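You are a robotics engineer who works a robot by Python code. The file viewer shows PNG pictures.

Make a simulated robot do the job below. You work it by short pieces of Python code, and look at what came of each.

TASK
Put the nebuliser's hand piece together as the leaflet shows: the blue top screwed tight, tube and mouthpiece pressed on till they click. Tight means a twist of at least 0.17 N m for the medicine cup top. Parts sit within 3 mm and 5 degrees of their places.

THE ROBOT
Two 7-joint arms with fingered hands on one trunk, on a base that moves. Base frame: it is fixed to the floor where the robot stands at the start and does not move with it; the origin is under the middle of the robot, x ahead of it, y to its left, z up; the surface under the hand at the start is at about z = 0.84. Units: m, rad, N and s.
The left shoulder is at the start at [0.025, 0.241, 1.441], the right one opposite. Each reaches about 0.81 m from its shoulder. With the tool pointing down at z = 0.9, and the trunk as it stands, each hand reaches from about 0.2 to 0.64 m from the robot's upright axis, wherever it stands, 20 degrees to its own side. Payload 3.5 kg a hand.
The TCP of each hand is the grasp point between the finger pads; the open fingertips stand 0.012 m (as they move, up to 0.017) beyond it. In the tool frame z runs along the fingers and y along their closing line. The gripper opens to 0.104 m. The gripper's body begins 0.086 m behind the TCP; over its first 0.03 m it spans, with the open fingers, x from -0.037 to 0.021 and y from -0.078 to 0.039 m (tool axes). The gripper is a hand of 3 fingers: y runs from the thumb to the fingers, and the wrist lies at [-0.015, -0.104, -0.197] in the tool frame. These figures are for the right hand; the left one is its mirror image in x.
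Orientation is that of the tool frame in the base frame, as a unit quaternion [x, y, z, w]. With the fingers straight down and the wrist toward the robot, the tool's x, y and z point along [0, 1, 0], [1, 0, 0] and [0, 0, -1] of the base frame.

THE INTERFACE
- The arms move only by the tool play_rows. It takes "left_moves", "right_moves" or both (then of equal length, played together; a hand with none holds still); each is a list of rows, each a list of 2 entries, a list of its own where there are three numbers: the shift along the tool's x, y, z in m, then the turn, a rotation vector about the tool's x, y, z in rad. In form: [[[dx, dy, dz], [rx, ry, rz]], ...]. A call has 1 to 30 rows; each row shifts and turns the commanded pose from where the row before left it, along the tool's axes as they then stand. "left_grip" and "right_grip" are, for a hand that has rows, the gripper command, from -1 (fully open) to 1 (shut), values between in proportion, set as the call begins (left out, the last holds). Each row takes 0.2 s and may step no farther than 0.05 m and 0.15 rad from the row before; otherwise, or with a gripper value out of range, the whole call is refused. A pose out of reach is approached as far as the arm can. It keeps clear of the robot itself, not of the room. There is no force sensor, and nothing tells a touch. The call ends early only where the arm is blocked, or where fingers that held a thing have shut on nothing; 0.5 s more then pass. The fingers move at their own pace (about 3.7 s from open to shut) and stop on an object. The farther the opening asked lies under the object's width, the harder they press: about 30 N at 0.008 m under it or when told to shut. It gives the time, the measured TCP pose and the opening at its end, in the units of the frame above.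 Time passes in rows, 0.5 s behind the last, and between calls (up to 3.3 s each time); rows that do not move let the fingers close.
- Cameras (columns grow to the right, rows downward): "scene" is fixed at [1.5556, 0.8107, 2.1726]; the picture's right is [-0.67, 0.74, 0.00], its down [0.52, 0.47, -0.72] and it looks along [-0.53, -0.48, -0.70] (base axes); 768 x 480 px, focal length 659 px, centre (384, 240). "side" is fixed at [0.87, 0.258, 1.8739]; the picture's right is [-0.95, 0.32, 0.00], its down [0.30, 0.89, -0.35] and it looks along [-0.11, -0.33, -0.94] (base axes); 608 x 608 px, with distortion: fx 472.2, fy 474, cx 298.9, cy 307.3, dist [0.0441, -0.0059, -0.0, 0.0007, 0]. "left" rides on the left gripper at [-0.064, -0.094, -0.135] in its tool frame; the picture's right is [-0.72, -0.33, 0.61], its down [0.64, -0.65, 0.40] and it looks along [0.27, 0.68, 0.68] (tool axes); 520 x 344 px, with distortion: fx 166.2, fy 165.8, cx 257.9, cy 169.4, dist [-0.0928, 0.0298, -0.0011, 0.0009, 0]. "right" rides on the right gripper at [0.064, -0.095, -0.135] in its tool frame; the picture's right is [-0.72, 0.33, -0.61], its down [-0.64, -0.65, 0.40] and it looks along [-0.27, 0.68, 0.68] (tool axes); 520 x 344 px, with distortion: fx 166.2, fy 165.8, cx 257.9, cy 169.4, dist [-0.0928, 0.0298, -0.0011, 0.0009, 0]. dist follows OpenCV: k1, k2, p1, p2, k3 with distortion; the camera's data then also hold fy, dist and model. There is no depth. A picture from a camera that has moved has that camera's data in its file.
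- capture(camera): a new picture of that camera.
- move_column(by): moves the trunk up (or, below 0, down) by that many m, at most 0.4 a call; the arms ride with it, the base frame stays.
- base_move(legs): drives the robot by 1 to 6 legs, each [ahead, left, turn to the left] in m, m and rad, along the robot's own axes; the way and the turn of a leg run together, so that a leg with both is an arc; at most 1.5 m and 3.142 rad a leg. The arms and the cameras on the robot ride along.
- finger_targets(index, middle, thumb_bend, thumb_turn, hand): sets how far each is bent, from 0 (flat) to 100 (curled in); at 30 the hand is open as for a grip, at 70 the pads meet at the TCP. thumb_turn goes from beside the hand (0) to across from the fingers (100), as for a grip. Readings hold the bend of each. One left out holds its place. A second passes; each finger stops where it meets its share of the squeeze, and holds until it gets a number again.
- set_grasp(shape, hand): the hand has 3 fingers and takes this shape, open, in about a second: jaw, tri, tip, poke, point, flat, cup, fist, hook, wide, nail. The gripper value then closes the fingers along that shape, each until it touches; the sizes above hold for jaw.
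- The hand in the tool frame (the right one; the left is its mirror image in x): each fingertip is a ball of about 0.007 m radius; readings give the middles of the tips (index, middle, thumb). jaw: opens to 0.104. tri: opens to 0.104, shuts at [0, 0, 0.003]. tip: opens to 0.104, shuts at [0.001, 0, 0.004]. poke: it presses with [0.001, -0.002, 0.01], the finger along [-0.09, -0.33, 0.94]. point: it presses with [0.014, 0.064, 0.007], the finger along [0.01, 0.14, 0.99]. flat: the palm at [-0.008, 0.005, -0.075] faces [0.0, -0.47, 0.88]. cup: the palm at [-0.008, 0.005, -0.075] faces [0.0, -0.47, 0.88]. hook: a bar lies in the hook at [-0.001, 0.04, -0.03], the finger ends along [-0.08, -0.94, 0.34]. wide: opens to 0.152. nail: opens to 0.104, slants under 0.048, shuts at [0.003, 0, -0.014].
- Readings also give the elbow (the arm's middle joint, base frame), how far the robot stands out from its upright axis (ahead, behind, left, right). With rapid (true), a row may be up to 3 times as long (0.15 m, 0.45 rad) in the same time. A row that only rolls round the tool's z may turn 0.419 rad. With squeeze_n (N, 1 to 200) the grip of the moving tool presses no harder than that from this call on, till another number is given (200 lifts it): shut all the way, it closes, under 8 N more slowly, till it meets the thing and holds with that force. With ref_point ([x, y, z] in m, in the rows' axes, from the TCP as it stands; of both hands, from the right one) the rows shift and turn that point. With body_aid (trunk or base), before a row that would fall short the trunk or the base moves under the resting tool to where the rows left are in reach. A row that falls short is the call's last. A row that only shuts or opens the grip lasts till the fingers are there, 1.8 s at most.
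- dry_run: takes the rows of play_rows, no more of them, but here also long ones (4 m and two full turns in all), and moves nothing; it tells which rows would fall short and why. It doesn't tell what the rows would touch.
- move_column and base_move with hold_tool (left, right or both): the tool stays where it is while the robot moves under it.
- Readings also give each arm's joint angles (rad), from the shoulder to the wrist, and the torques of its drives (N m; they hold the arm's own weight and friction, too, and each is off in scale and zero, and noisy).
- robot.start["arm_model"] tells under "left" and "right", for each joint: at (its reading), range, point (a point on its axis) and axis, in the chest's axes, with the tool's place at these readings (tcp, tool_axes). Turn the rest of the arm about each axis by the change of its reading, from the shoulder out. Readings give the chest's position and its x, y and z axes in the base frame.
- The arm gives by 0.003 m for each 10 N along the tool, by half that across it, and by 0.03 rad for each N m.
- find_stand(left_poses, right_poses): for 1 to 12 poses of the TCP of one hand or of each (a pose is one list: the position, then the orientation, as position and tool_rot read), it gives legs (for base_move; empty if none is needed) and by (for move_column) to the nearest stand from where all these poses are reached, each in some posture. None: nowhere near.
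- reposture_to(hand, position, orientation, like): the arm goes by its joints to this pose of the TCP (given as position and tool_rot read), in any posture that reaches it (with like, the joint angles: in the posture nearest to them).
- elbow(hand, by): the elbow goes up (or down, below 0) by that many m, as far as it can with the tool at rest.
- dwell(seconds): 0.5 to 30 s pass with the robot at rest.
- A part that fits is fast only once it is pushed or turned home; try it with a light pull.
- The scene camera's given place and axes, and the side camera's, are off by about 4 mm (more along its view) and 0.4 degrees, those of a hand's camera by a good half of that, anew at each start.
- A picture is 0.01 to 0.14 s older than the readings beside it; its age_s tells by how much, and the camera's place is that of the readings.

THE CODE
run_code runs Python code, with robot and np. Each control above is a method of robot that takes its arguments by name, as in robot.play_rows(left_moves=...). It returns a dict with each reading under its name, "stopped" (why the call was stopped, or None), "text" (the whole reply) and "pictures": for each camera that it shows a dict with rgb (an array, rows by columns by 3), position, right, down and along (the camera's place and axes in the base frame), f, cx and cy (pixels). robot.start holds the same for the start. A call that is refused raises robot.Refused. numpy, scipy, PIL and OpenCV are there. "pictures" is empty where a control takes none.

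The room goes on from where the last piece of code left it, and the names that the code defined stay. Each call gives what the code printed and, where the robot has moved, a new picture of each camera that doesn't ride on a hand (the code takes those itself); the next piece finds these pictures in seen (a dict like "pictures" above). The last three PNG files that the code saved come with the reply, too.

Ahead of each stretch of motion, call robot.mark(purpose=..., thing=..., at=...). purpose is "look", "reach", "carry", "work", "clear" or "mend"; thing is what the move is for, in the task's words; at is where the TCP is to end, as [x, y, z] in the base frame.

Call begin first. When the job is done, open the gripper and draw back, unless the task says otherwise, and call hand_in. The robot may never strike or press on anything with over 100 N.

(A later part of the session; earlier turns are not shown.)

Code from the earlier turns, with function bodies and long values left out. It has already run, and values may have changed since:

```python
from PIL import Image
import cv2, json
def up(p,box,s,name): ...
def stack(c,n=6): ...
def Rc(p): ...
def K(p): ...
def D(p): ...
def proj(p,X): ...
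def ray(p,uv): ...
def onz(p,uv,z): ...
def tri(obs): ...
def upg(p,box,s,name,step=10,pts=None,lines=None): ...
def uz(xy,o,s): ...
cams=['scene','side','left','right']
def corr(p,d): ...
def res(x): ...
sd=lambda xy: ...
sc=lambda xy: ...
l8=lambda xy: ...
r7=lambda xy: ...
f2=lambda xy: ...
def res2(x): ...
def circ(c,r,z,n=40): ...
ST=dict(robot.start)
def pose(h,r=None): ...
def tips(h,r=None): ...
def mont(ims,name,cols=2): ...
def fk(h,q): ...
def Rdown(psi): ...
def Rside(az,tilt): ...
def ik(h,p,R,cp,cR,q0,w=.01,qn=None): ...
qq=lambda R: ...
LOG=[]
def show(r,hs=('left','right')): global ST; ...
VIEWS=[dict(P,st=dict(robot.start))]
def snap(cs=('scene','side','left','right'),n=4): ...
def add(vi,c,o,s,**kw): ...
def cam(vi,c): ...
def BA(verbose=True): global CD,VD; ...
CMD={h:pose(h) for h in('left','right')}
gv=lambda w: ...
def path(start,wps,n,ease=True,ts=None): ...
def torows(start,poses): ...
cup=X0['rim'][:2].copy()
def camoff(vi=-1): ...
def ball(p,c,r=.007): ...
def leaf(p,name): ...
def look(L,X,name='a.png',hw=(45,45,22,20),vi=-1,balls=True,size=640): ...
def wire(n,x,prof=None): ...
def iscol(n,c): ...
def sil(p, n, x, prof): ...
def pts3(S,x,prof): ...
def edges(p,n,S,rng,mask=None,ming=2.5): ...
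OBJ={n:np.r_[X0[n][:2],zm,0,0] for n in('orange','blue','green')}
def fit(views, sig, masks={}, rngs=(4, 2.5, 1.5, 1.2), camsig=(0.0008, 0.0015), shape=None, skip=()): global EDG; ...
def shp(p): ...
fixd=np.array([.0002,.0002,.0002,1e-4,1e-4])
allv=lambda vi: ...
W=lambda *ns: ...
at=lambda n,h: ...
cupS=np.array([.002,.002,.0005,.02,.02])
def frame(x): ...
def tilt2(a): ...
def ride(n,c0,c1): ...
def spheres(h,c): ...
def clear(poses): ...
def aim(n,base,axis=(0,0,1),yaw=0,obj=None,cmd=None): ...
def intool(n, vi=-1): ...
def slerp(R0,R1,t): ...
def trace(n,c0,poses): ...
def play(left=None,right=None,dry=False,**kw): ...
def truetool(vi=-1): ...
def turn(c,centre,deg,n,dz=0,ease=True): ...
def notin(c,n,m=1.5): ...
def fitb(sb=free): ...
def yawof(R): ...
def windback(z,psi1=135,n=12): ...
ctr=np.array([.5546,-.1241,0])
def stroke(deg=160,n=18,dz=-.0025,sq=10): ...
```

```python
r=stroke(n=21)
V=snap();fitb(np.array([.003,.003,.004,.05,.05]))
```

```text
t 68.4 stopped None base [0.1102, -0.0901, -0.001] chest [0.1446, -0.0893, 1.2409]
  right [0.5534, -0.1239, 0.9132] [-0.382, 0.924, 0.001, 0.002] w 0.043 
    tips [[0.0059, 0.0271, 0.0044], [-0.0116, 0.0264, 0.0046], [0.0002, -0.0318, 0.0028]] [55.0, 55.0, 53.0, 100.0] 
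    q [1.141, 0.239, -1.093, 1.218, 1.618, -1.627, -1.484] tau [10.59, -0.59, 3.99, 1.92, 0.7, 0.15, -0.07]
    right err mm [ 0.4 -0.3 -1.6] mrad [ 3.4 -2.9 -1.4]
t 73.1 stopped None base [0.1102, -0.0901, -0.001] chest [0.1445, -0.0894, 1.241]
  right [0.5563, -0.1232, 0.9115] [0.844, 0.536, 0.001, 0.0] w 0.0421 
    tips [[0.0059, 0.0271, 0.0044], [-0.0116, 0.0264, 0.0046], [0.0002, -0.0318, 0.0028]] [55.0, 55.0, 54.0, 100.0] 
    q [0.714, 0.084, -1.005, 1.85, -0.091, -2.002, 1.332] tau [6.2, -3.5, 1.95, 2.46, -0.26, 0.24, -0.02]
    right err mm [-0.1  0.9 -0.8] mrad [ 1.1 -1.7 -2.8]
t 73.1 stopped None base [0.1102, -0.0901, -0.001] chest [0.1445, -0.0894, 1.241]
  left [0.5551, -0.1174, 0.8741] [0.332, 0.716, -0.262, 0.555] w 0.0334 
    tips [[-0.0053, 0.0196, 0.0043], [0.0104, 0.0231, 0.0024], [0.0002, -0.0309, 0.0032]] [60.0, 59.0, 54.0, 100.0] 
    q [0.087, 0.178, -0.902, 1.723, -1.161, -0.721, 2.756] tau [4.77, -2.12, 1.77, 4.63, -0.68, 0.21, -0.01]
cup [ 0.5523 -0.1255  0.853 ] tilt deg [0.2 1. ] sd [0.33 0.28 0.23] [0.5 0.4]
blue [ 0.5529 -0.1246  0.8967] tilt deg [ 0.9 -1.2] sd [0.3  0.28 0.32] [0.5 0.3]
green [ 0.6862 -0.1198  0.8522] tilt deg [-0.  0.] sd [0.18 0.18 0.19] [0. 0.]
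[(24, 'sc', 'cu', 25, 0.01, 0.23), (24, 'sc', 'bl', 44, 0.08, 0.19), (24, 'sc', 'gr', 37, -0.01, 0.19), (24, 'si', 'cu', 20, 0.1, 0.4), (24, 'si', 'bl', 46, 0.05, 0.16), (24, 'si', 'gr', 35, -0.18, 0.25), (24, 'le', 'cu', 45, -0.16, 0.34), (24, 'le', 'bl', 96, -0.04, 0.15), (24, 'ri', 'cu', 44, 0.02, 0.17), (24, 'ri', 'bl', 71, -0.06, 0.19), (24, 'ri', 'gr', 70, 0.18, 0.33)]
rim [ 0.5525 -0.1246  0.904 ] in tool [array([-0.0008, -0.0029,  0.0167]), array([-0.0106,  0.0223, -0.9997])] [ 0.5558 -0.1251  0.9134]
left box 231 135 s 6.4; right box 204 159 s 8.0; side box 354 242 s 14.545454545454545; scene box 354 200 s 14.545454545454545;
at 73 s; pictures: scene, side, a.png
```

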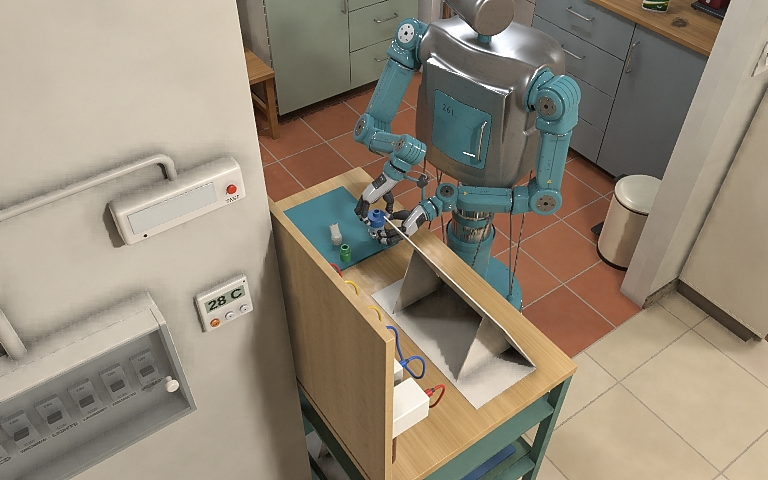

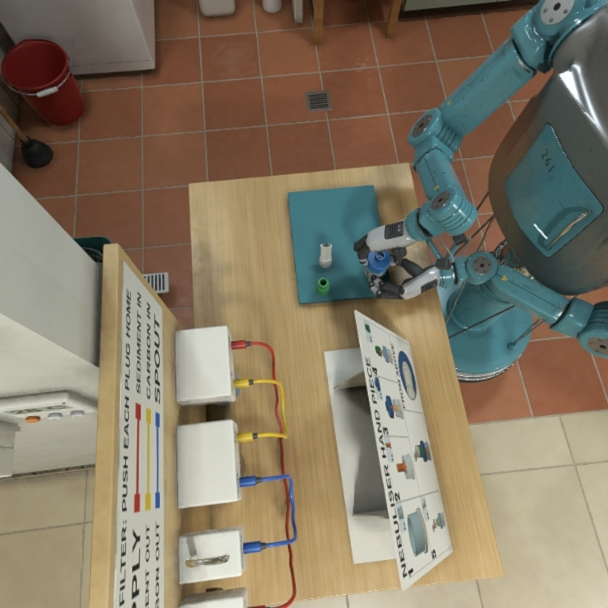

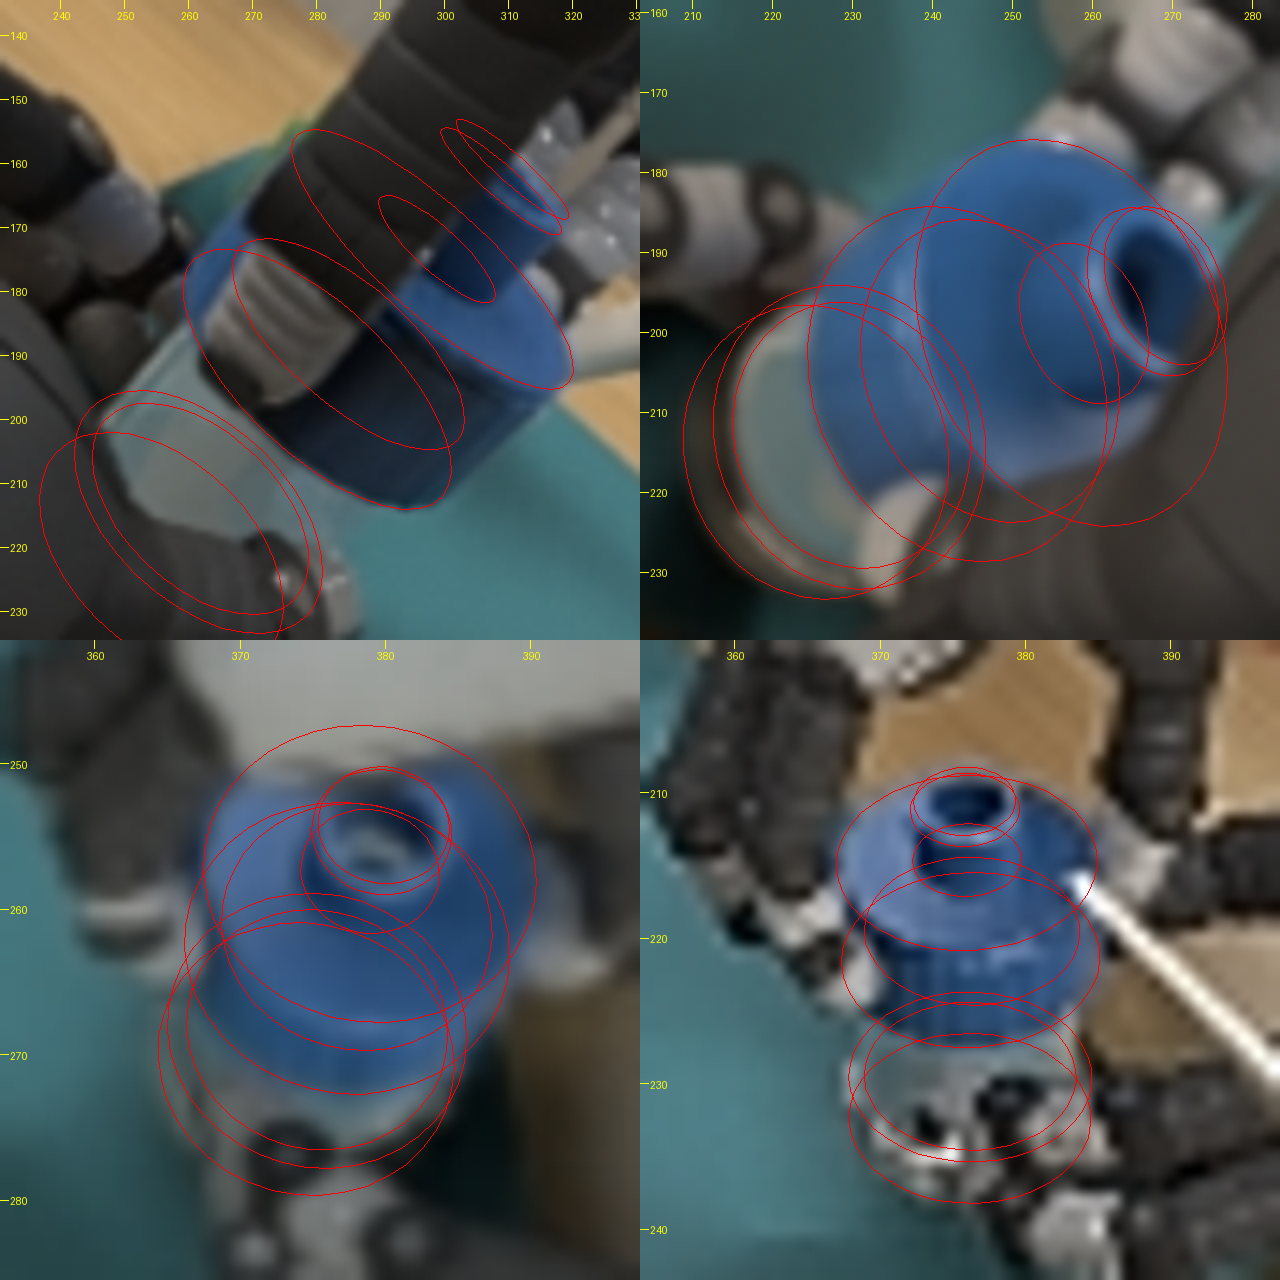

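```python
ctr=np.array([.5542,-.1239,0])
r=windback(.9142)
V=snap();fitb(np.array([.003,.003,.004,.05,.05]))
if not r['stopped']:
    r=stroke(deg=60,n=9,dz=-.001)
    V=snap();fitb(np.array([.003,.003,.004,.05,.05]))
```

```text
t 74.5 stopped None base [0.1102, -0.0901, -0.001] chest [0.1446, -0.0893, 1.241]
    right err mm [-0.3  0.9 -1.2] mrad [ 1.7  1.1 -2.8]
t 77.4 stopped None base [0.1102, -0.0901, -0.001] chest [0.1447, -0.0894, 1.2404]
  right [0.5523, -0.1233, 0.9136] [-0.381, 0.925, 0.0, 0.003] w 0.0625 
    tips [[0.0067, 0.0394, 0.0039], [-0.0109, 0.039, 0.0035], [0.0003, -0.0407, 0.0037]] [46.0, 46.0, 47.0, 99.0] 
    q [1.152, 0.25, -1.114, 1.232, 1.632, -1.613, -1.473] tau [10.39, -0.97, 3.68, 2.02, 0.59, 0.14, 0.0]
    right err mm [-0.3  0.1 -0.6] mrad [ 2.3 -5.5 -4. ]
cup [ 0.5532 -0.1255  0.8529] tilt deg [0.3 1.4] sd [0.3  0.29 0.22] [0.5 0.5]
blue [ 0.5542 -0.1248  0.8968] tilt deg [0.5 0.8] sd [0.32 0.28 0.27] [0.4 0.3]
green [ 0.6861 -0.1198  0.8522] tilt deg [-0.  0.] sd [0.18 0.18 0.18] [0. 0.]
[(25, 'sc', 'cu', 26, -0.06, 0.2), (25, 'sc', 'bl', 47, 0.04, 0.19), (25, 'sc', 'gr', 39, -0.08, 0.18), (25, 'si', 'cu', 25, -0.07, 0.21), (25, 'si', 'bl', 48, -0.0, 0.16), (25, 'si', 'gr', 38, -0.19, 0.23), (25, 'le', 'cu', 48, -0.38, 0.63), (25, 'le', 'bl', 99, 0.0, 0.14), (25, 'ri', 'cu', 46, 0.02, 0.22), (25, 'ri', 'bl', 74, -0.01, 0.15), (25, 'ri', 'gr', 75, -0.05, 0.31)]
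rim [ 0.5534 -0.1243  0.9039] in tool [array([-0.0022, -0.0035,  0.0171]), array([-2.220e-02,  5.000e-04, -9.998e-01])] [ 0.5501 -0.1239  0.9139]
left box 231 135 s 6.4; right box 210 169 s 8.0; side box 354 242 s 14.545454545454545; scene box 354 200 s 14.545454545454545; 
t 79.2 stopped None base [0.1102, -0.0901, -0.001] chest [0.1447, -0.0893, 1.2404]
  right [0.5525, -0.123, 0.9135] [-0.38, 0.925, -0.001, 0.003] w 0.0427 
    tips [[0.0055, 0.0269, 0.0038], [-0.0109, 0.0266, 0.0038], [0.0001, -0.0321, 0.0029]] [55.0, 55.0, 54.0, 100.0] 
    q [1.152, 0.251, -1.114, 1.234, 1.632, -1.611, -1.471] tau [9.95, -1.24, 4.02, 1.95, 0.77, -0.09, -0.05]
    right err mm [-0.1  0.4 -0.7] mrad [ 0.4 -6.3 -5.8]
t 81.4 stopped None base [0.1102, -0.0901, -0.001] chest [0.1445, -0.0893, 1.241]
  right [0.5519, -0.1221, 0.9138] [0.129, 0.992, 0.0, 0.001] w 0.042 
    tips [[0.0073, 0.0254, 0.0041], [-0.0109, 0.0266, 0.0038], [-0.0013, -0.0318, 0.0027]] [56.0, 54.0, 55.0, 100.0] 
    q [0.951, 0.506, -1.054, 1.782, 1.154, -1.161, -0.284] tau [8.57, 3.2, 4.7, 1.92, -0.24, 0.71, 0.1]
    right err mm [-1.9  0.   0.6] mrad [-0.3 -2.   3.2]
t 81.4 stopped None base [0.1102, -0.0901, -0.001] chest [0.1445, -0.0893, 1.241]
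  left [0.5557, -0.1183, 0.8743] [0.333, 0.715, -0.266, 0.554] w 0.0337 
    tips [[-0.0055, 0.0214, 0.0041], [0.0097, 0.0236, 0.003], [0.0004, -0.0299, 0.0031]] [59.0, 58.0, 55.0, 100.0] 
    q [0.091, 0.178, -0.904, 1.721, -1.155, -0.716, 2.756] tau [4.05, -1.51, 1.59, 4.34, -0.58, -0.14, -0.07]
cup [ 0.5539 -0.1253  0.8529] tilt deg [0.3 1.4] sd [0.33 0.28 0.22] [0.5 0.4]
blue [ 0.555  -0.125   0.8959] tilt deg [ 0.5 -0.6] sd [0.32 0.28 0.27] [0.4 0.3]
green [ 0.6861 -0.1198  0.8522] tilt deg [-0.  0.] sd [0.19 0.18 0.18] [0. 0.]
[(26, 'sc', 'cu', 27, -0.04, 0.19), (26, 'sc', 'bl', 26, -0.01, 0.13), (26, 'sc', 'gr', 38, -0.11, 0.18), (26, 'si', 'cu', 19, -0.37, 0.39), (26, 'si', 'bl', 22, -0.03, 0.13), (26, 'si', 'gr', 37, -0.27, 0.36), (26, 'le', 'cu', 49, -0.08, 0.37), (26, 'le', 'bl', 150, -0.01, 0.22), (26, 'le', 'gr', 9, 0.08, 0.16), (26, 'ri', 'cu', 49, 0.06, 0.21), (26, 'ri', 'bl', 63, 0.01, 0.17), (26, 'ri', 'gr', 39, 0.03, 0.17)]
rim [ 0.5541 -0.124   0.9039] in tool [array([-0.0038, -0.0023,  0.0187]), array([-0.014 , -0.0075, -0.9999])] [ 0.5518 -0.1218  0.9146]
left box 231 135 s 6.4; right box 211 164 s 8.0; side box 354 242 s 14.545454545454545; scene box 354 200 s 14.545454545454545;
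at 81 s; pictures: scene, side, a.png
```

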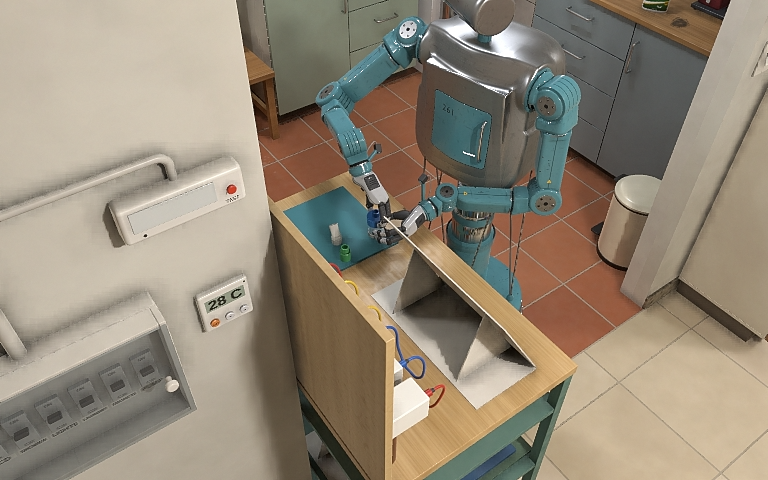

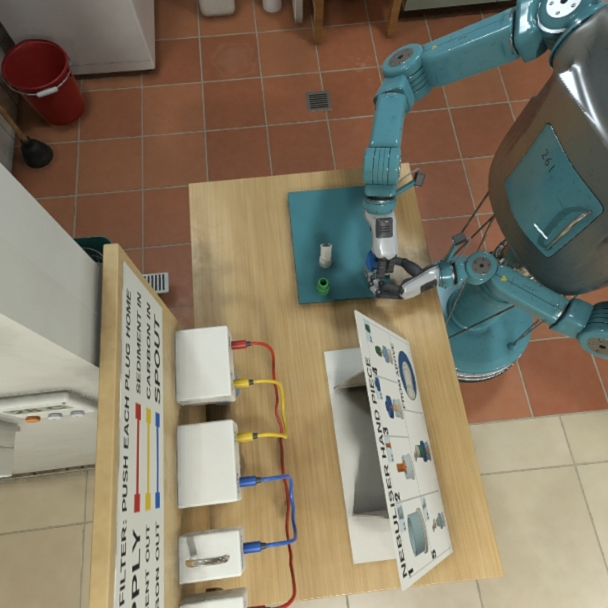

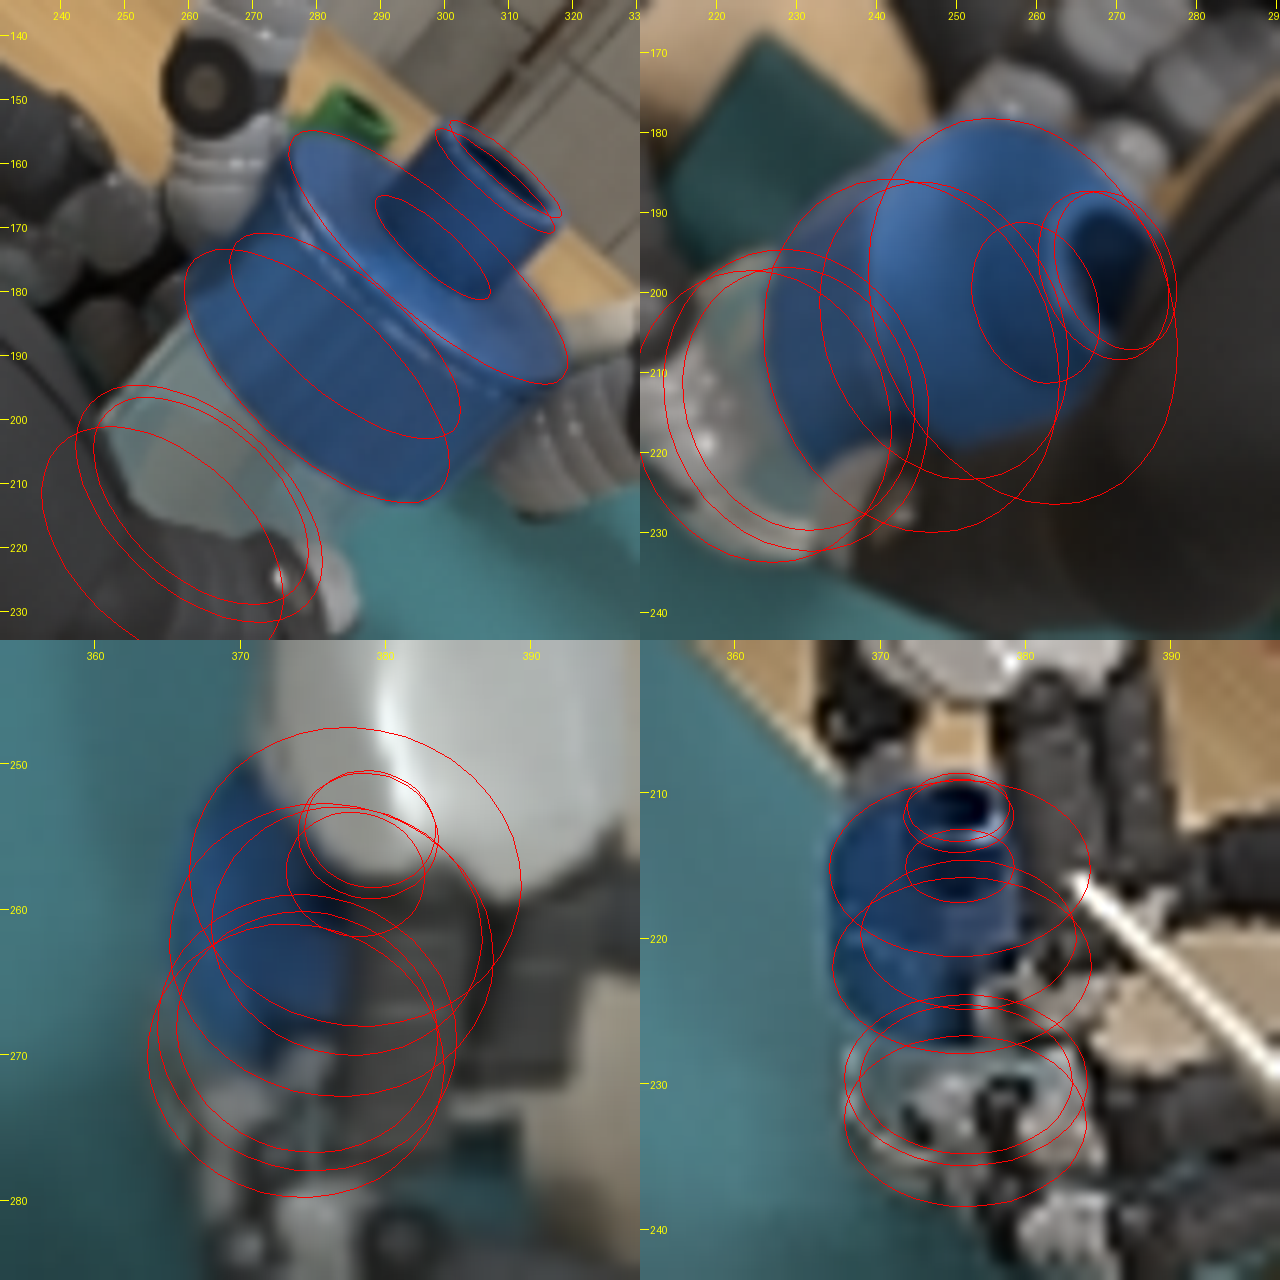

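```python
def jac(h,st):
    q=np.array(st[h+'_joint angles']);p,R,ps,ax=fk(h,q);C=np.array(st['chest axes']).T
    return C@p,C@R,ps@C.T,ax@C.T
for i,s_ in enumerate(LOG):
    if i and s_['time']==LOG[i-1]['time']:continue
    print(i,s_['time'],'R',s_['right_joint torques'],round(yawof(pose('right',s_)[1])),s_['right_grip_width'],'L',s_['left_joint torques'])
p,R,ps,ax=jac('left',ST);print('left axes z',ax[:,2].round(2),'lever',np.cross(ax,p-ps).round(3))
p,R,ps,ax=jac('right',ST);print('right axes z',ax[:,2].round(2),'lever',np.cross(ax,p-ps).round(3))
def unwrap(vi,c,x=None,h0=.003,h1=.022):
    x=OBJ['blue'] if x is None else x;p=cam(vi,c);th=np.radians(np.arange(0,360,.25));hs=np.linspace(h1,h0,60)
    T,H=np.meshgrid(th,hs);X=x[:3]+np.c_[.0252*np.cos(T.ravel()),.0252*np.sin(T.ravel()),H.ravel()]@frame(x).T
    uv=proj(p,X).reshape(60,-1,2).astype(np.float32)
    return cv2.remap(p['rgb'].astype(np.float32),uv[...,0],uv[...,1],cv2.INTER_CUBIC)
def ribs(items,name):
    rows=[]
    for vi,c,x in items:
        u=unwrap(vi,c,x);g=u.mean(-1);hp=g-cv2.GaussianBlur(g,(0,0),25,sigmaY=.1);hp=cv2.GaussianBlur(hp,(0,0),1,sigmaY=8)
        rows+=[np.clip(u*1.5,0,255),np.repeat(np.clip(128+hp*30,0,255)[...,None],3,-1)]
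    Image.fromarray(np.concatenate(rows).astype(np.uint8)).save(name)
ribs([(26,c,None) for c in cams],'b.png')
BL={26:OBJ['blue'].copy()}
# left-camera rotation against far background
def leftrot(v0,v1):
    a=cv2.cvtColor(VIEWS[v0]['left']['rgb'],cv2.COLOR_RGB2GRAY);b=cv2.cvtColor(VIEWS[v1]['left']['rgb'],cv2.COLOR_RGB2GRAY)
    m=np.zeros_like(a);m[:110,:290]=255
    f=cv2.goodFeaturesToTrack(a,200,.03,4,mask=m);g,ok,_=cv2.calcOpticalFlowPyrLK(a,b,f,None,winSize=(11,11),maxLevel=1)
    return np.median((g-f).reshape(-1,2)[ok.ravel()>0],0).round(2)
print([(v,leftrot(17,v)) for v in range(18,27)])
```

```text
0 1.9 R [5.59, 11.01, 4.31, 1.82, -0.48, 0.6, -0.04] 0 0.1037 L [8.75, -2.61, 1.64, 3.31, -0.32, 0.6, 0.04]
1 4.9 R [4.61, 10.58, 3.95, 1.34, -0.5, 0.67, -0.1] 0 0.1037 L [6.95, -3.18, 0.55, 3.01, -0.18, 0.69, 0.04]
2 8.4 R [5.63, 7.8, 3.7, 2.35, -0.17, 0.78, -0.07] 25 0.0341 L [1.64, -1.91, -1.14, 4.92, -0.32, 0.53, -0.08]
3 10.9 R [5.98, 7.8, 3.73, 2.69, -0.17, 0.61, -0.03] 25 0.0341 L [4.93, -2.46, 1.08, 4.57, -0.65, 0.16, -0.07]
4 13.1 R [5.67, 7.01, 3.65, 2.54, -0.19, 0.7, -0.07] 25 0.0061 L [4.44, -2.52, 1.15, 4.87, -0.71, 0.24, -0.03]
5 16.3 R [7.87, 0.33, 3.49, 2.54, -0.14, 0.6, -0.02] 52 0.0 L [4.27, -2.03, 1.15, 4.72, -0.75, 0.27, -0.04]
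6 17.2 R [7.9, 1.58, 3.6, 2.26, -0.08, 0.71, -0.06] 52 0.0971 L [4.37, -2.43, 1.22, 4.89, -0.71, 0.21, -0.05]
7 20.8 R [7.07, 1.4, 2.97, 2.47, -0.84, 0.11, -0.04] 5 0.0259 L [4.21, -2.12, 1.08, 4.6, -0.74, 0.26, -0.03]
8 22.2 R [5.19, 4.3, 3.04, 2.01, -0.22, 0.04, -0.01] 5 0.026 L [4.24, -2.51, 1.11, 4.86, -0.69, 0.21, -0.01]
9 23.8 R [4.65, 2.23, 2.2, 1.94, 0.38, -0.25, -0.03] 5 0.0054 L [4.58, -2.42, 1.14, 4.64, -0.74, 0.25, -0.02]
10 24.9 R [6.38, 1.77, 3.17, 2.79, -0.85, -0.05, -0.08] 5 0.0062 L [4.25, -2.46, 1.19, 4.72, -0.69, 0.24, -0.04]
11 29.0 R [5.83, 3.04, 2.36, 3.71, 0.27, 0.91, -0.07] 6 0.0062 L [4.15, -2.37, 1.15, 4.76, -0.7, 0.24, -0.01]
12 31.1 R [5.25, 2.33, 2.01, 3.69, 0.44, 0.81, -0.08] 6 0.0062 L [4.26, -2.03, 1.35, 4.91, -0.63, 0.23, -0.05]
13 32.7 R [4.63, 4.32, 2.22, 2.84, -0.16, 0.58, -0.17] 6 0.0296 L [3.85, -2.59, 0.7, 4.64, -0.58, 0.26, -0.1]
14 33.7 R [5.85, 4.67, 2.65, 3.68, 0.46, 0.8, -0.16] 7 0.0236 L [4.31, -2.09, 1.26, 4.75, -0.64, 0.17, -0.06]
15 34.6 R [5.47, 3.49, 2.49, 3.56, 0.36, 0.94, -0.11] 7 0.0914 L [4.19, -2.48, 1.34, 4.75, -0.7, 0.2, -0.02]
16 38.9 R [6.91, 7.31, 3.79, 2.37, 0.04, 0.79, -0.02] 35 0.0681 L [4.3, -2.36, 1.09, 4.89, -0.71, 0.26, 0.01]
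17 40.7 R [7.12, 8.03, 3.96, 2.63, 0.13, 0.68, -0.05] 35 0.0414 L [3.88, -2.23, 1.04, 4.55, -0.55, 0.21, -0.04]
18 45.2 R [9.93, -1.21, 3.67, 2.27, 0.62, 0.09, 0.0] 135 0.0418 L [3.76, -1.71, 1.1, 4.59, -0.59, 0.22, -0.03]
19 47.2 R [8.51, -0.54, 2.88, 1.96, 0.45, 0.45, -0.06] 135 0.0425 L [4.17, -2.59, 0.35, 5.31, -0.63, 0.46, -0.04]
20 51.9 R [6.07, -3.81, 1.65, 1.97, -0.12, 0.07, -0.09] -25 0.0426 L [4.51, -2.06, 1.15, 5.21, -0.66, 0.23, 0.01]
22 53.2 R [7.31, -4.21, 2.29, 3.0, -0.59, 0.3, -0.07] -25 0.0637 L [3.92, -2.43, 1.14, 4.61, -0.66, 0.24, -0.01]
23 56.2 R [10.43, -0.91, 3.48, 2.14, 0.74, 0.02, -0.09] 135 0.064 L [4.24, -1.83, 1.14, 4.86, -0.68, 0.26, -0.05]
24 57.7 R [10.47, -0.74, 3.75, 1.83, 0.66, -0.11, -0.03] 135 0.0437 L [4.03, -1.88, 1.2, 4.65, -0.68, 0.18, 0.0]
25 62.2 R [6.64, -3.81, 2.41, 2.67, -0.59, -0.29, -0.09] -25 0.0424 L [4.28, -1.6, 2.29, 4.69, -0.62, -0.1, 0.0]
27 63.6 R [7.33, -4.44, 2.45, 2.73, -0.6, 0.26, -0.07] -25 0.0639 L [3.86, -2.59, 1.03, 4.64, -0.62, 0.22, -0.05]
28 66.6 R [10.45, -1.33, 3.98, 1.97, 0.77, -0.07, -0.07] 135 0.0641 L [3.91, -1.84, 1.14, 4.63, -0.55, 0.2, -0.06]
29 68.4 R [10.59, -0.59, 3.99, 1.92, 0.7, 0.15, -0.07] 135 0.043 L [3.9, -1.67, 0.87, 4.22, -0.46, 0.23, -0.11]
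30 73.1 R [6.2, -3.5, 1.95, 2.46, -0.26, 0.24, -0.02] -25 0.0421 L [4.77, -2.12, 1.77, 4.63, -0.68, 0.21, -0.01]
32 74.5 R [7.5, -4.53, 2.48, 2.8, -0.61, 0.26, -0.07] -25 0.0625 L [4.15, -2.57, 1.05, 4.66, -0.67, 0.25, -0.02]
33 77.4 R [10.39, -0.97, 3.68, 2.02, 0.59, 0.14, 0.0] 135 0.0625 L [3.99, -1.82, 1.12, 4.89, -0.65, 0.27, -0.01]
34 79.2 R [9.95, -1.24, 4.02, 1.95, 0.77, -0.09, -0.05] 135 0.0427 L [4.77, -2.72, 1.48, 4.64, -0.67, 0.13, -0.04]
35 81.4 R [8.57, 3.2, 4.7, 1.92, -0.24, 0.71, 0.1] 75 0.042 L [4.05, -1.51, 1.59, 4.34, -0.58, -0.14, -0.07]
left axes z [ 0.   -0.01  0.98 -0.1  -0.   -0.95  0.2 ] lever [[ 0.363  0.     0.392]
 [-0.003  0.359 -0.271]
 [ 0.331  0.389  0.067]
 [ 0.007 -0.087  0.468]
 [-0.028 -0.022 -0.11 ]
 [-0.073 -0.203  0.06 ]
 [ 0.009  0.008  0.036]]
right axes z [ 0.   -0.75 -0.58  0.81  0.21 -0.17 -0.8 ] lever [[ 0.325  0.     0.388]
 [ 0.155 -0.506 -0.137]
 [ 0.277 -0.01   0.324]
 [-0.202  0.199  0.204]
 [-0.189  0.099  0.041]
 [ 0.109  0.17   0.097]
 [-0.031  0.021  0.009]]
[(18, array([-0.07,  0.02], dtype=float32)), (19, array([0.46, 0.09], dtype=float32)), (20, array([-0.37, -0.23], dtype=float32)), (21, array([ 0.02, -0.29], dtype=float32)), (22, array([-0.23, -0.12], dtype=float32)), (23, array([-0.09, -0.08], dtype=float32)), (24, array([0.22, 0.02], dtype=float32)), (25, array([-0.02, -0.17], dtype=float32)), (26, array([-1.36, -1.11], dtype=float32))]
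at 81 s; pictures: b.png
```

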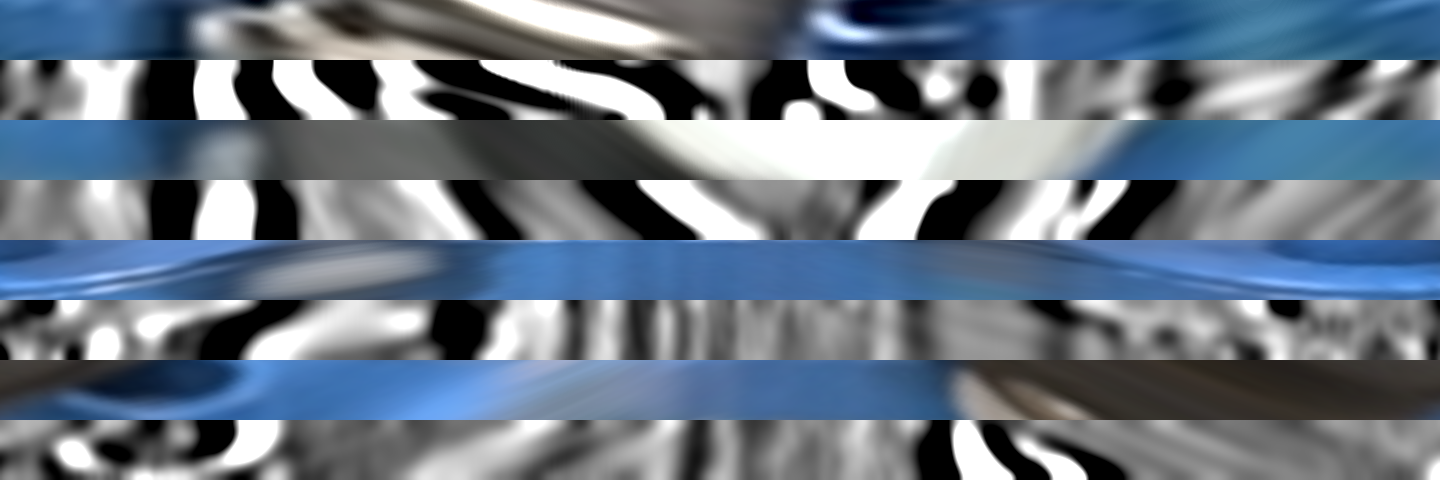

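```python
c0=CMD['right'];st=[c0,c0]+turn(c0,ctr,-15,4)
r=play(left=[CMD['left']]*len(st),right=st,left_grip=1,right_grip=1,squeeze_n=20)
V=snap();fitb(np.array([.003,.003,.004,.05,.05]));vi=len(VIEWS)-1;BL[vi]=OBJ['blue'].copy()
print(leftrot(17,vi))
ribs([(k,c,BL[k]) for c in('left','right') for k in BL],'b.png')
```

```text
t 82.8 stopped None base [0.1102, -0.0901, -0.001] chest [0.1445, -0.0892, 1.241]
  left [0.5557, -0.1199, 0.8763] [0.336, 0.714, -0.266, 0.554] w 0.0327 
    tips [[-0.0055, 0.0213, 0.005], [0.0106, 0.0236, 0.0043], [0.0004, -0.0299, 0.0031]] [59.0, 58.0, 55.0, 100.0] 
    q [0.091, 0.18, -0.904, 1.723, -1.155, -0.714, 2.756] tau [3.33, -0.83, 1.99, 3.48, -0.46, -0.56, 0.0]
  right [0.5521, -0.1225, 0.914] [0.257, 0.967, 0.002, -0.001] w 0.0397 
    tips [[0.0061, 0.0258, 0.0041], [-0.0103, 0.0282, 0.0042], [-0.0008, -0.0297, 0.0033]] [56.0, 54.0, 57.0, 100.0] 
    q [0.897, 0.517, -1.038, 1.887, 0.922, -1.176, 0.059] tau [8.05, 4.64, 4.72, 1.82, -0.53, 0.09, 0.19]
    left err mm [-2.7 -0.4  0.1] mrad [ -2.4   7.8 -12.9]
    right err mm [-2.2 -0.4  0.8] mrad [4.4 0.9 4.1]
cup [ 0.5537 -0.1258  0.8529] tilt deg [0.4 1.5] sd [0.37 0.33 0.22] [0.5 0.4]
blue [ 0.5559 -0.1255  0.8964] tilt deg [ 1.3 -1.2] sd [0.35 0.33 0.29] [0.4 0.3]
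green [ 0.6861 -0.1198  0.8521] tilt deg [-0.  0.] sd [0.19 0.19 0.19] [0. 0.]
[(27, 'sc', 'cu', 28, -0.14, 0.28), (27, 'sc', 'bl', 22, 0.04, 0.1), (27, 'sc', 'gr', 39, -0.19, 0.21), (27, 'si', 'cu', 20, 0.02, 0.43), (27, 'si', 'bl', 18, 0.06, 0.13), (27, 'si', 'gr', 35, -0.29, 0.33), (27, 'le', 'cu', 49, -0.12, 0.55), (27, 'le', 'bl', 143, -0.02, 0.2), (27, 'le', 'gr', 11, 0.08, 0.18), (27, 'ri', 'cu', 46, 0.01, 0.42), (27, 'ri', 'bl', 61, 0.1, 0.19)]
rim [ 0.554  -0.1245  0.9039] in tool [array([-0.0043, -0.0018,  0.0185]), array([-0.0276, -0.0035, -0.9996])] [ 0.553  -0.1218  0.915 ]
left box 230 135 s 6.4; right box 210 163 s 8.0; side box 354 242 s 14.545454545454545; scene box 354 200 s 14.545454545454545; 
[-2.29 -1.13]
at 83 s; pictures: scene, side, a.png, b.png
```

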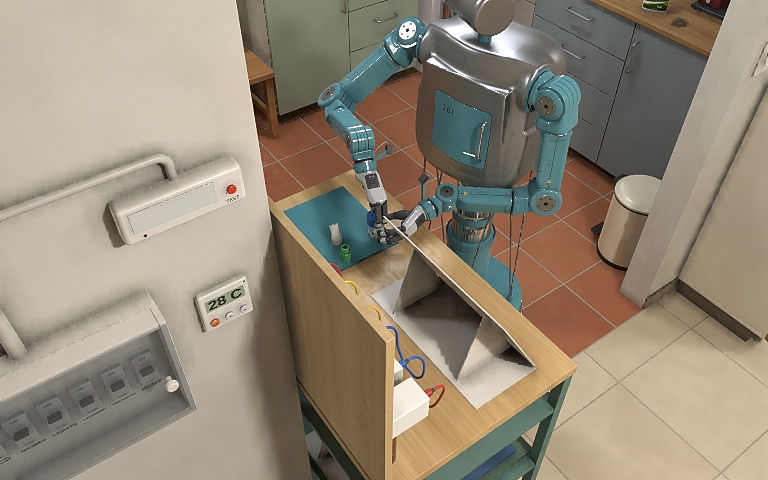

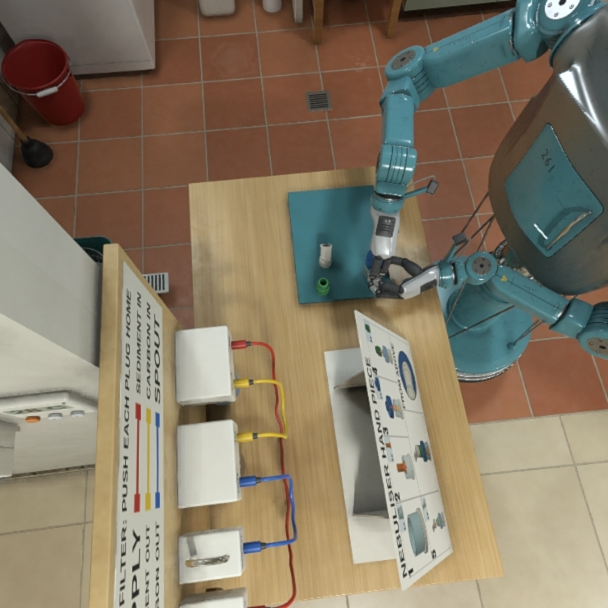

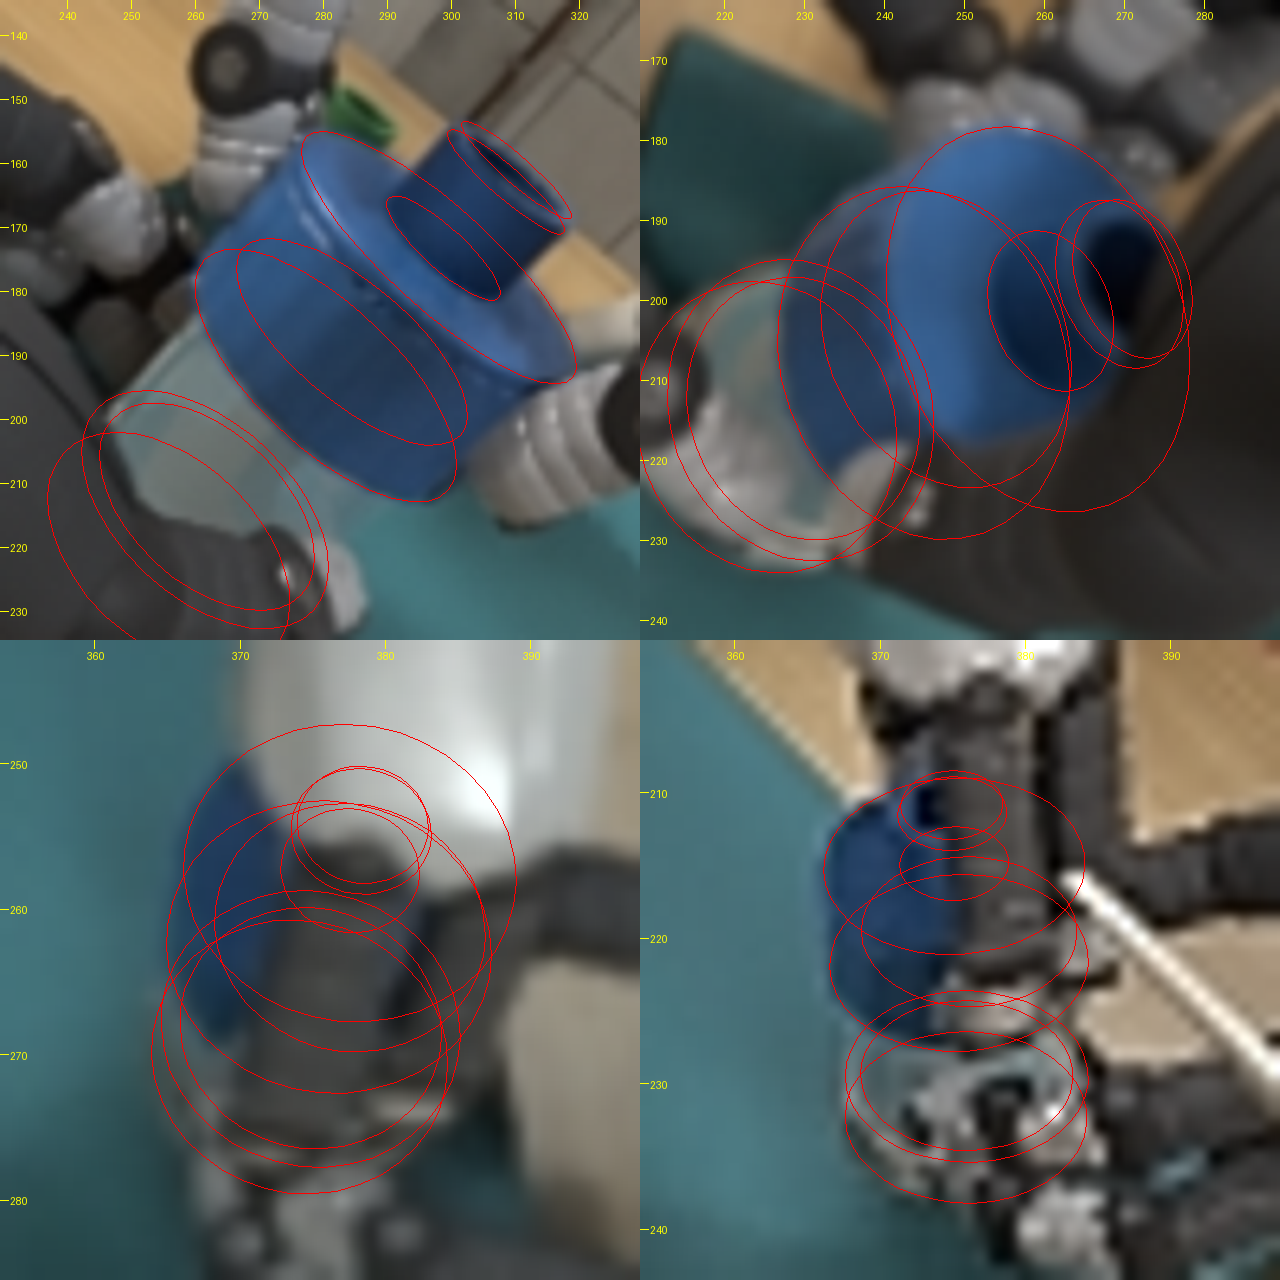

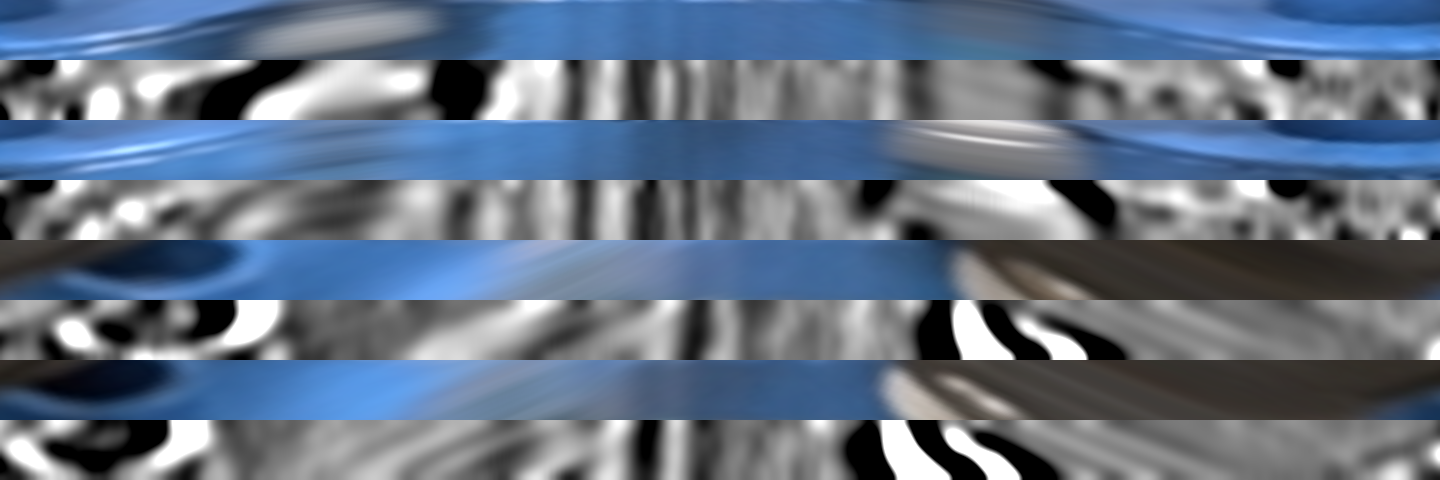

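```python
c0=CMD['right']
robot.mark(purpose='clear',thing='blue medicine cup top',at=[.556,-.122,.955])
upp=(c0[0]+[.003,0,.042],Rdown(54))
r=play(right=[c0]*3+path(c0,[upp],5),right_grip=gv(.062))
V=snap();OBJ['cup'][3:]=0;fitb(np.array([.003,.003,.004,.05,.05]))
RG=Rdown(20);GG=np.r_[OBJ['green'][:2],.8935]-RG@np.array([-.001,-.001,0])+[0,.0003,0]
if not r['stopped']:
    c0=CMD['right']
    pr=path(c0,[(np.array([.63,-.12,.958]),Rdown(35)),(GG+[0,0,.03],RG),(GG,RG)],14)
    print(min(clear(pr)),np.linalg.norm(np.array(torows(c0,pr)),axis=2).max(0))
    robot.mark(purpose='reach',thing='green tube',at=GG.round(4).tolist())
    r=play(right=pr,right_grip=gv(.036))
    V=snap();vi=len(VIEWS)-1
    fit(allv(vi),{'cup':cupS,'blue':np.array([.002,.002,.002,.03,.03]),'green':fixd},rngs=(3,2,1.5,1.2),masks={(c,n):notin(c,'blue') for c in cams for n in('cup',)})
    print(intool('green'),truetool()[0],tips('right'))
    look(W('green'),at('green',.035),'b.png',(40,40,22,22))
    look(W('cup','blue'),np.r_[cup,.90],'a.png',(50,40,22,22),balls=False)
```

```text
t 85.8 stopped None base [0.1101, -0.0901, -0.001] chest [0.1445, -0.0893, 1.241]
  right [0.5565, -0.1221, 0.9558] [0.312, 0.95, 0.001, 0.001] w 0.0617 
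    tips [[0.0063, 0.0386, 0.0041], [-0.0112, 0.0384, 0.0038], [-0.0004, -0.039, 0.0039]] [46.0, 46.0, 47.0, 100.0] 
    q [0.949, 0.501, -0.997, 1.97, 0.878, -1.304, 0.239] tau [8.45, 0.92, 4.34, 1.83, 0.02, 0.64, -0.11]
    right err mm [-0.8  0.   0.6] mrad [ 1.3 -2.5 -6.3]
cup [ 0.5543 -0.1254  0.853 ] tilt deg [0.1 0.7] sd [0.36 0.31 0.22] [0.5 0.4]
blue [ 0.5545 -0.1242  0.8968] tilt deg [1.8 0.6] sd [0.37 0.3  0.3 ] [0.4 0.3]
green [ 0.686  -0.1198  0.8521] tilt deg [-0. -0.] sd [0.19 0.19 0.19] [0. 0.]
[(28, 'sc', 'cu', 28, -0.03, 0.2), (28, 'sc', 'bl', 34, -0.04, 0.18), (28, 'sc', 'gr', 39, -0.11, 0.2), (28, 'si', 'cu', 24, -0.06, 0.17), (28, 'si', 'bl', 16, -0.17, 0.17), (28, 'si', 'gr', 37, -0.23, 0.31), (28, 'le', 'cu', 55, -0.22, 0.49), (28, 'le', 'bl', 152, -0.05, 0.19), (28, 'le', 'gr', 11, 0.16, 0.16), (28, 'ri', 'cu', 38, -0.06, 0.3), (28, 'ri', 'bl', 99, -0.06, 0.2)]
rim [ 0.5544 -0.1247  0.904 ] in tool [array([ 0.0001, -0.0024,  0.06  ]), array([-0.0203,  0.0305, -0.9993])] [ 0.5558 -0.1224  0.9568]
left box 230 135 s 6.4; right box 189 170 s 8.0; side box 354 242 s 14.545454545454545; scene box 354 200 s 14.545454545454545; 
0.073 [0.01786416 0.076169  ]
t 88.9 stopped None base [0.1102, -0.0901, -0.001] chest [0.1447, -0.0893, 1.2407]
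  right [0.6873, -0.1199, 0.8954] [0.573, 0.82, 0.001, 0.0] w 0.0371 
    tips [[0.0061, 0.0248, 0.0047], [-0.0107, 0.0251, 0.0043], [0.0001, -0.026, 0.003]] [57.0, 56.0, 55.0, 100.0] 
    q [0.99, 0.234, -1.016, 1.403, 0.497, -1.203, 0.593] tau [9.7, -1.54, 3.49, 2.76, -0.37, 0.74, -0.02]
    right err mm [ 0.7 -1.7  1.9] mrad [ 1.6 -1.1  1.9]
cup [ 0.5527 -0.1261  0.8527] tilt deg [0.5 2.1] sd [0.4  0.3  0.36] [0.9 0.5]
blue [ 0.5543 -0.1251  0.8957] tilt deg [-0.6 -0.6] sd [0.28 0.25 0.32] [0.2 0.2]
green [ 0.686  -0.1197  0.8521] tilt deg [-0. -0.] sd [0.19 0.18 0.19] [0. 0.]
[(29, 'sc', 'cu', 28, -0.14, 0.25), (29, 'sc', 'bl', 50, 0.09, 0.11), (29, 'sc', 'gr', 25, -0.01, 0.12), (29, 'si', 'cu', 22, 0.06, 0.35), (29, 'si', 'bl', 59, -0.01, 0.11), (29, 'si', 'gr', 21, -0.03, 0.22), (29, 'le', 'cu', 43, 0.02, 0.35), (29, 'le', 'bl', 153, -0.0, 0.18), (29, 'le', 'gr', 14, 0.35, 0.45), (29, 'ri', 'cu', 4, 0.07, 0.07), (29, 'ri', 'bl', 162, 0.01, 0.19), (29, 'ri', 'gr', 66, -0.11, 0.48)]
(array([ 0.0012281 , -0.00118718,  0.04275249]), array([ 1.92250153e-04,  4.42571711e-05, -9.99999981e-01])) [ 0.68753554 -0.1204357   0.89485398] [[ 0.70849613 -0.10563748  0.89074764]
 [ 0.71455358 -0.12131077  0.89112889]
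 [ 0.66285416 -0.12874047  0.89235751]]
left box 244 116 s 8.0; right box 208 161 s 8.0; side box 301 262 s 14.545454545454545; scene box 322 227 s 14.545454545454545; 
left box 231 135 s 6.4; right box 72 291 s 8.0; side box 354 242 s 14.545454545454545; scene box 354 200 s 14.545454545454545;
at 89 s; pictures: scene, side, b.png, a.png
```

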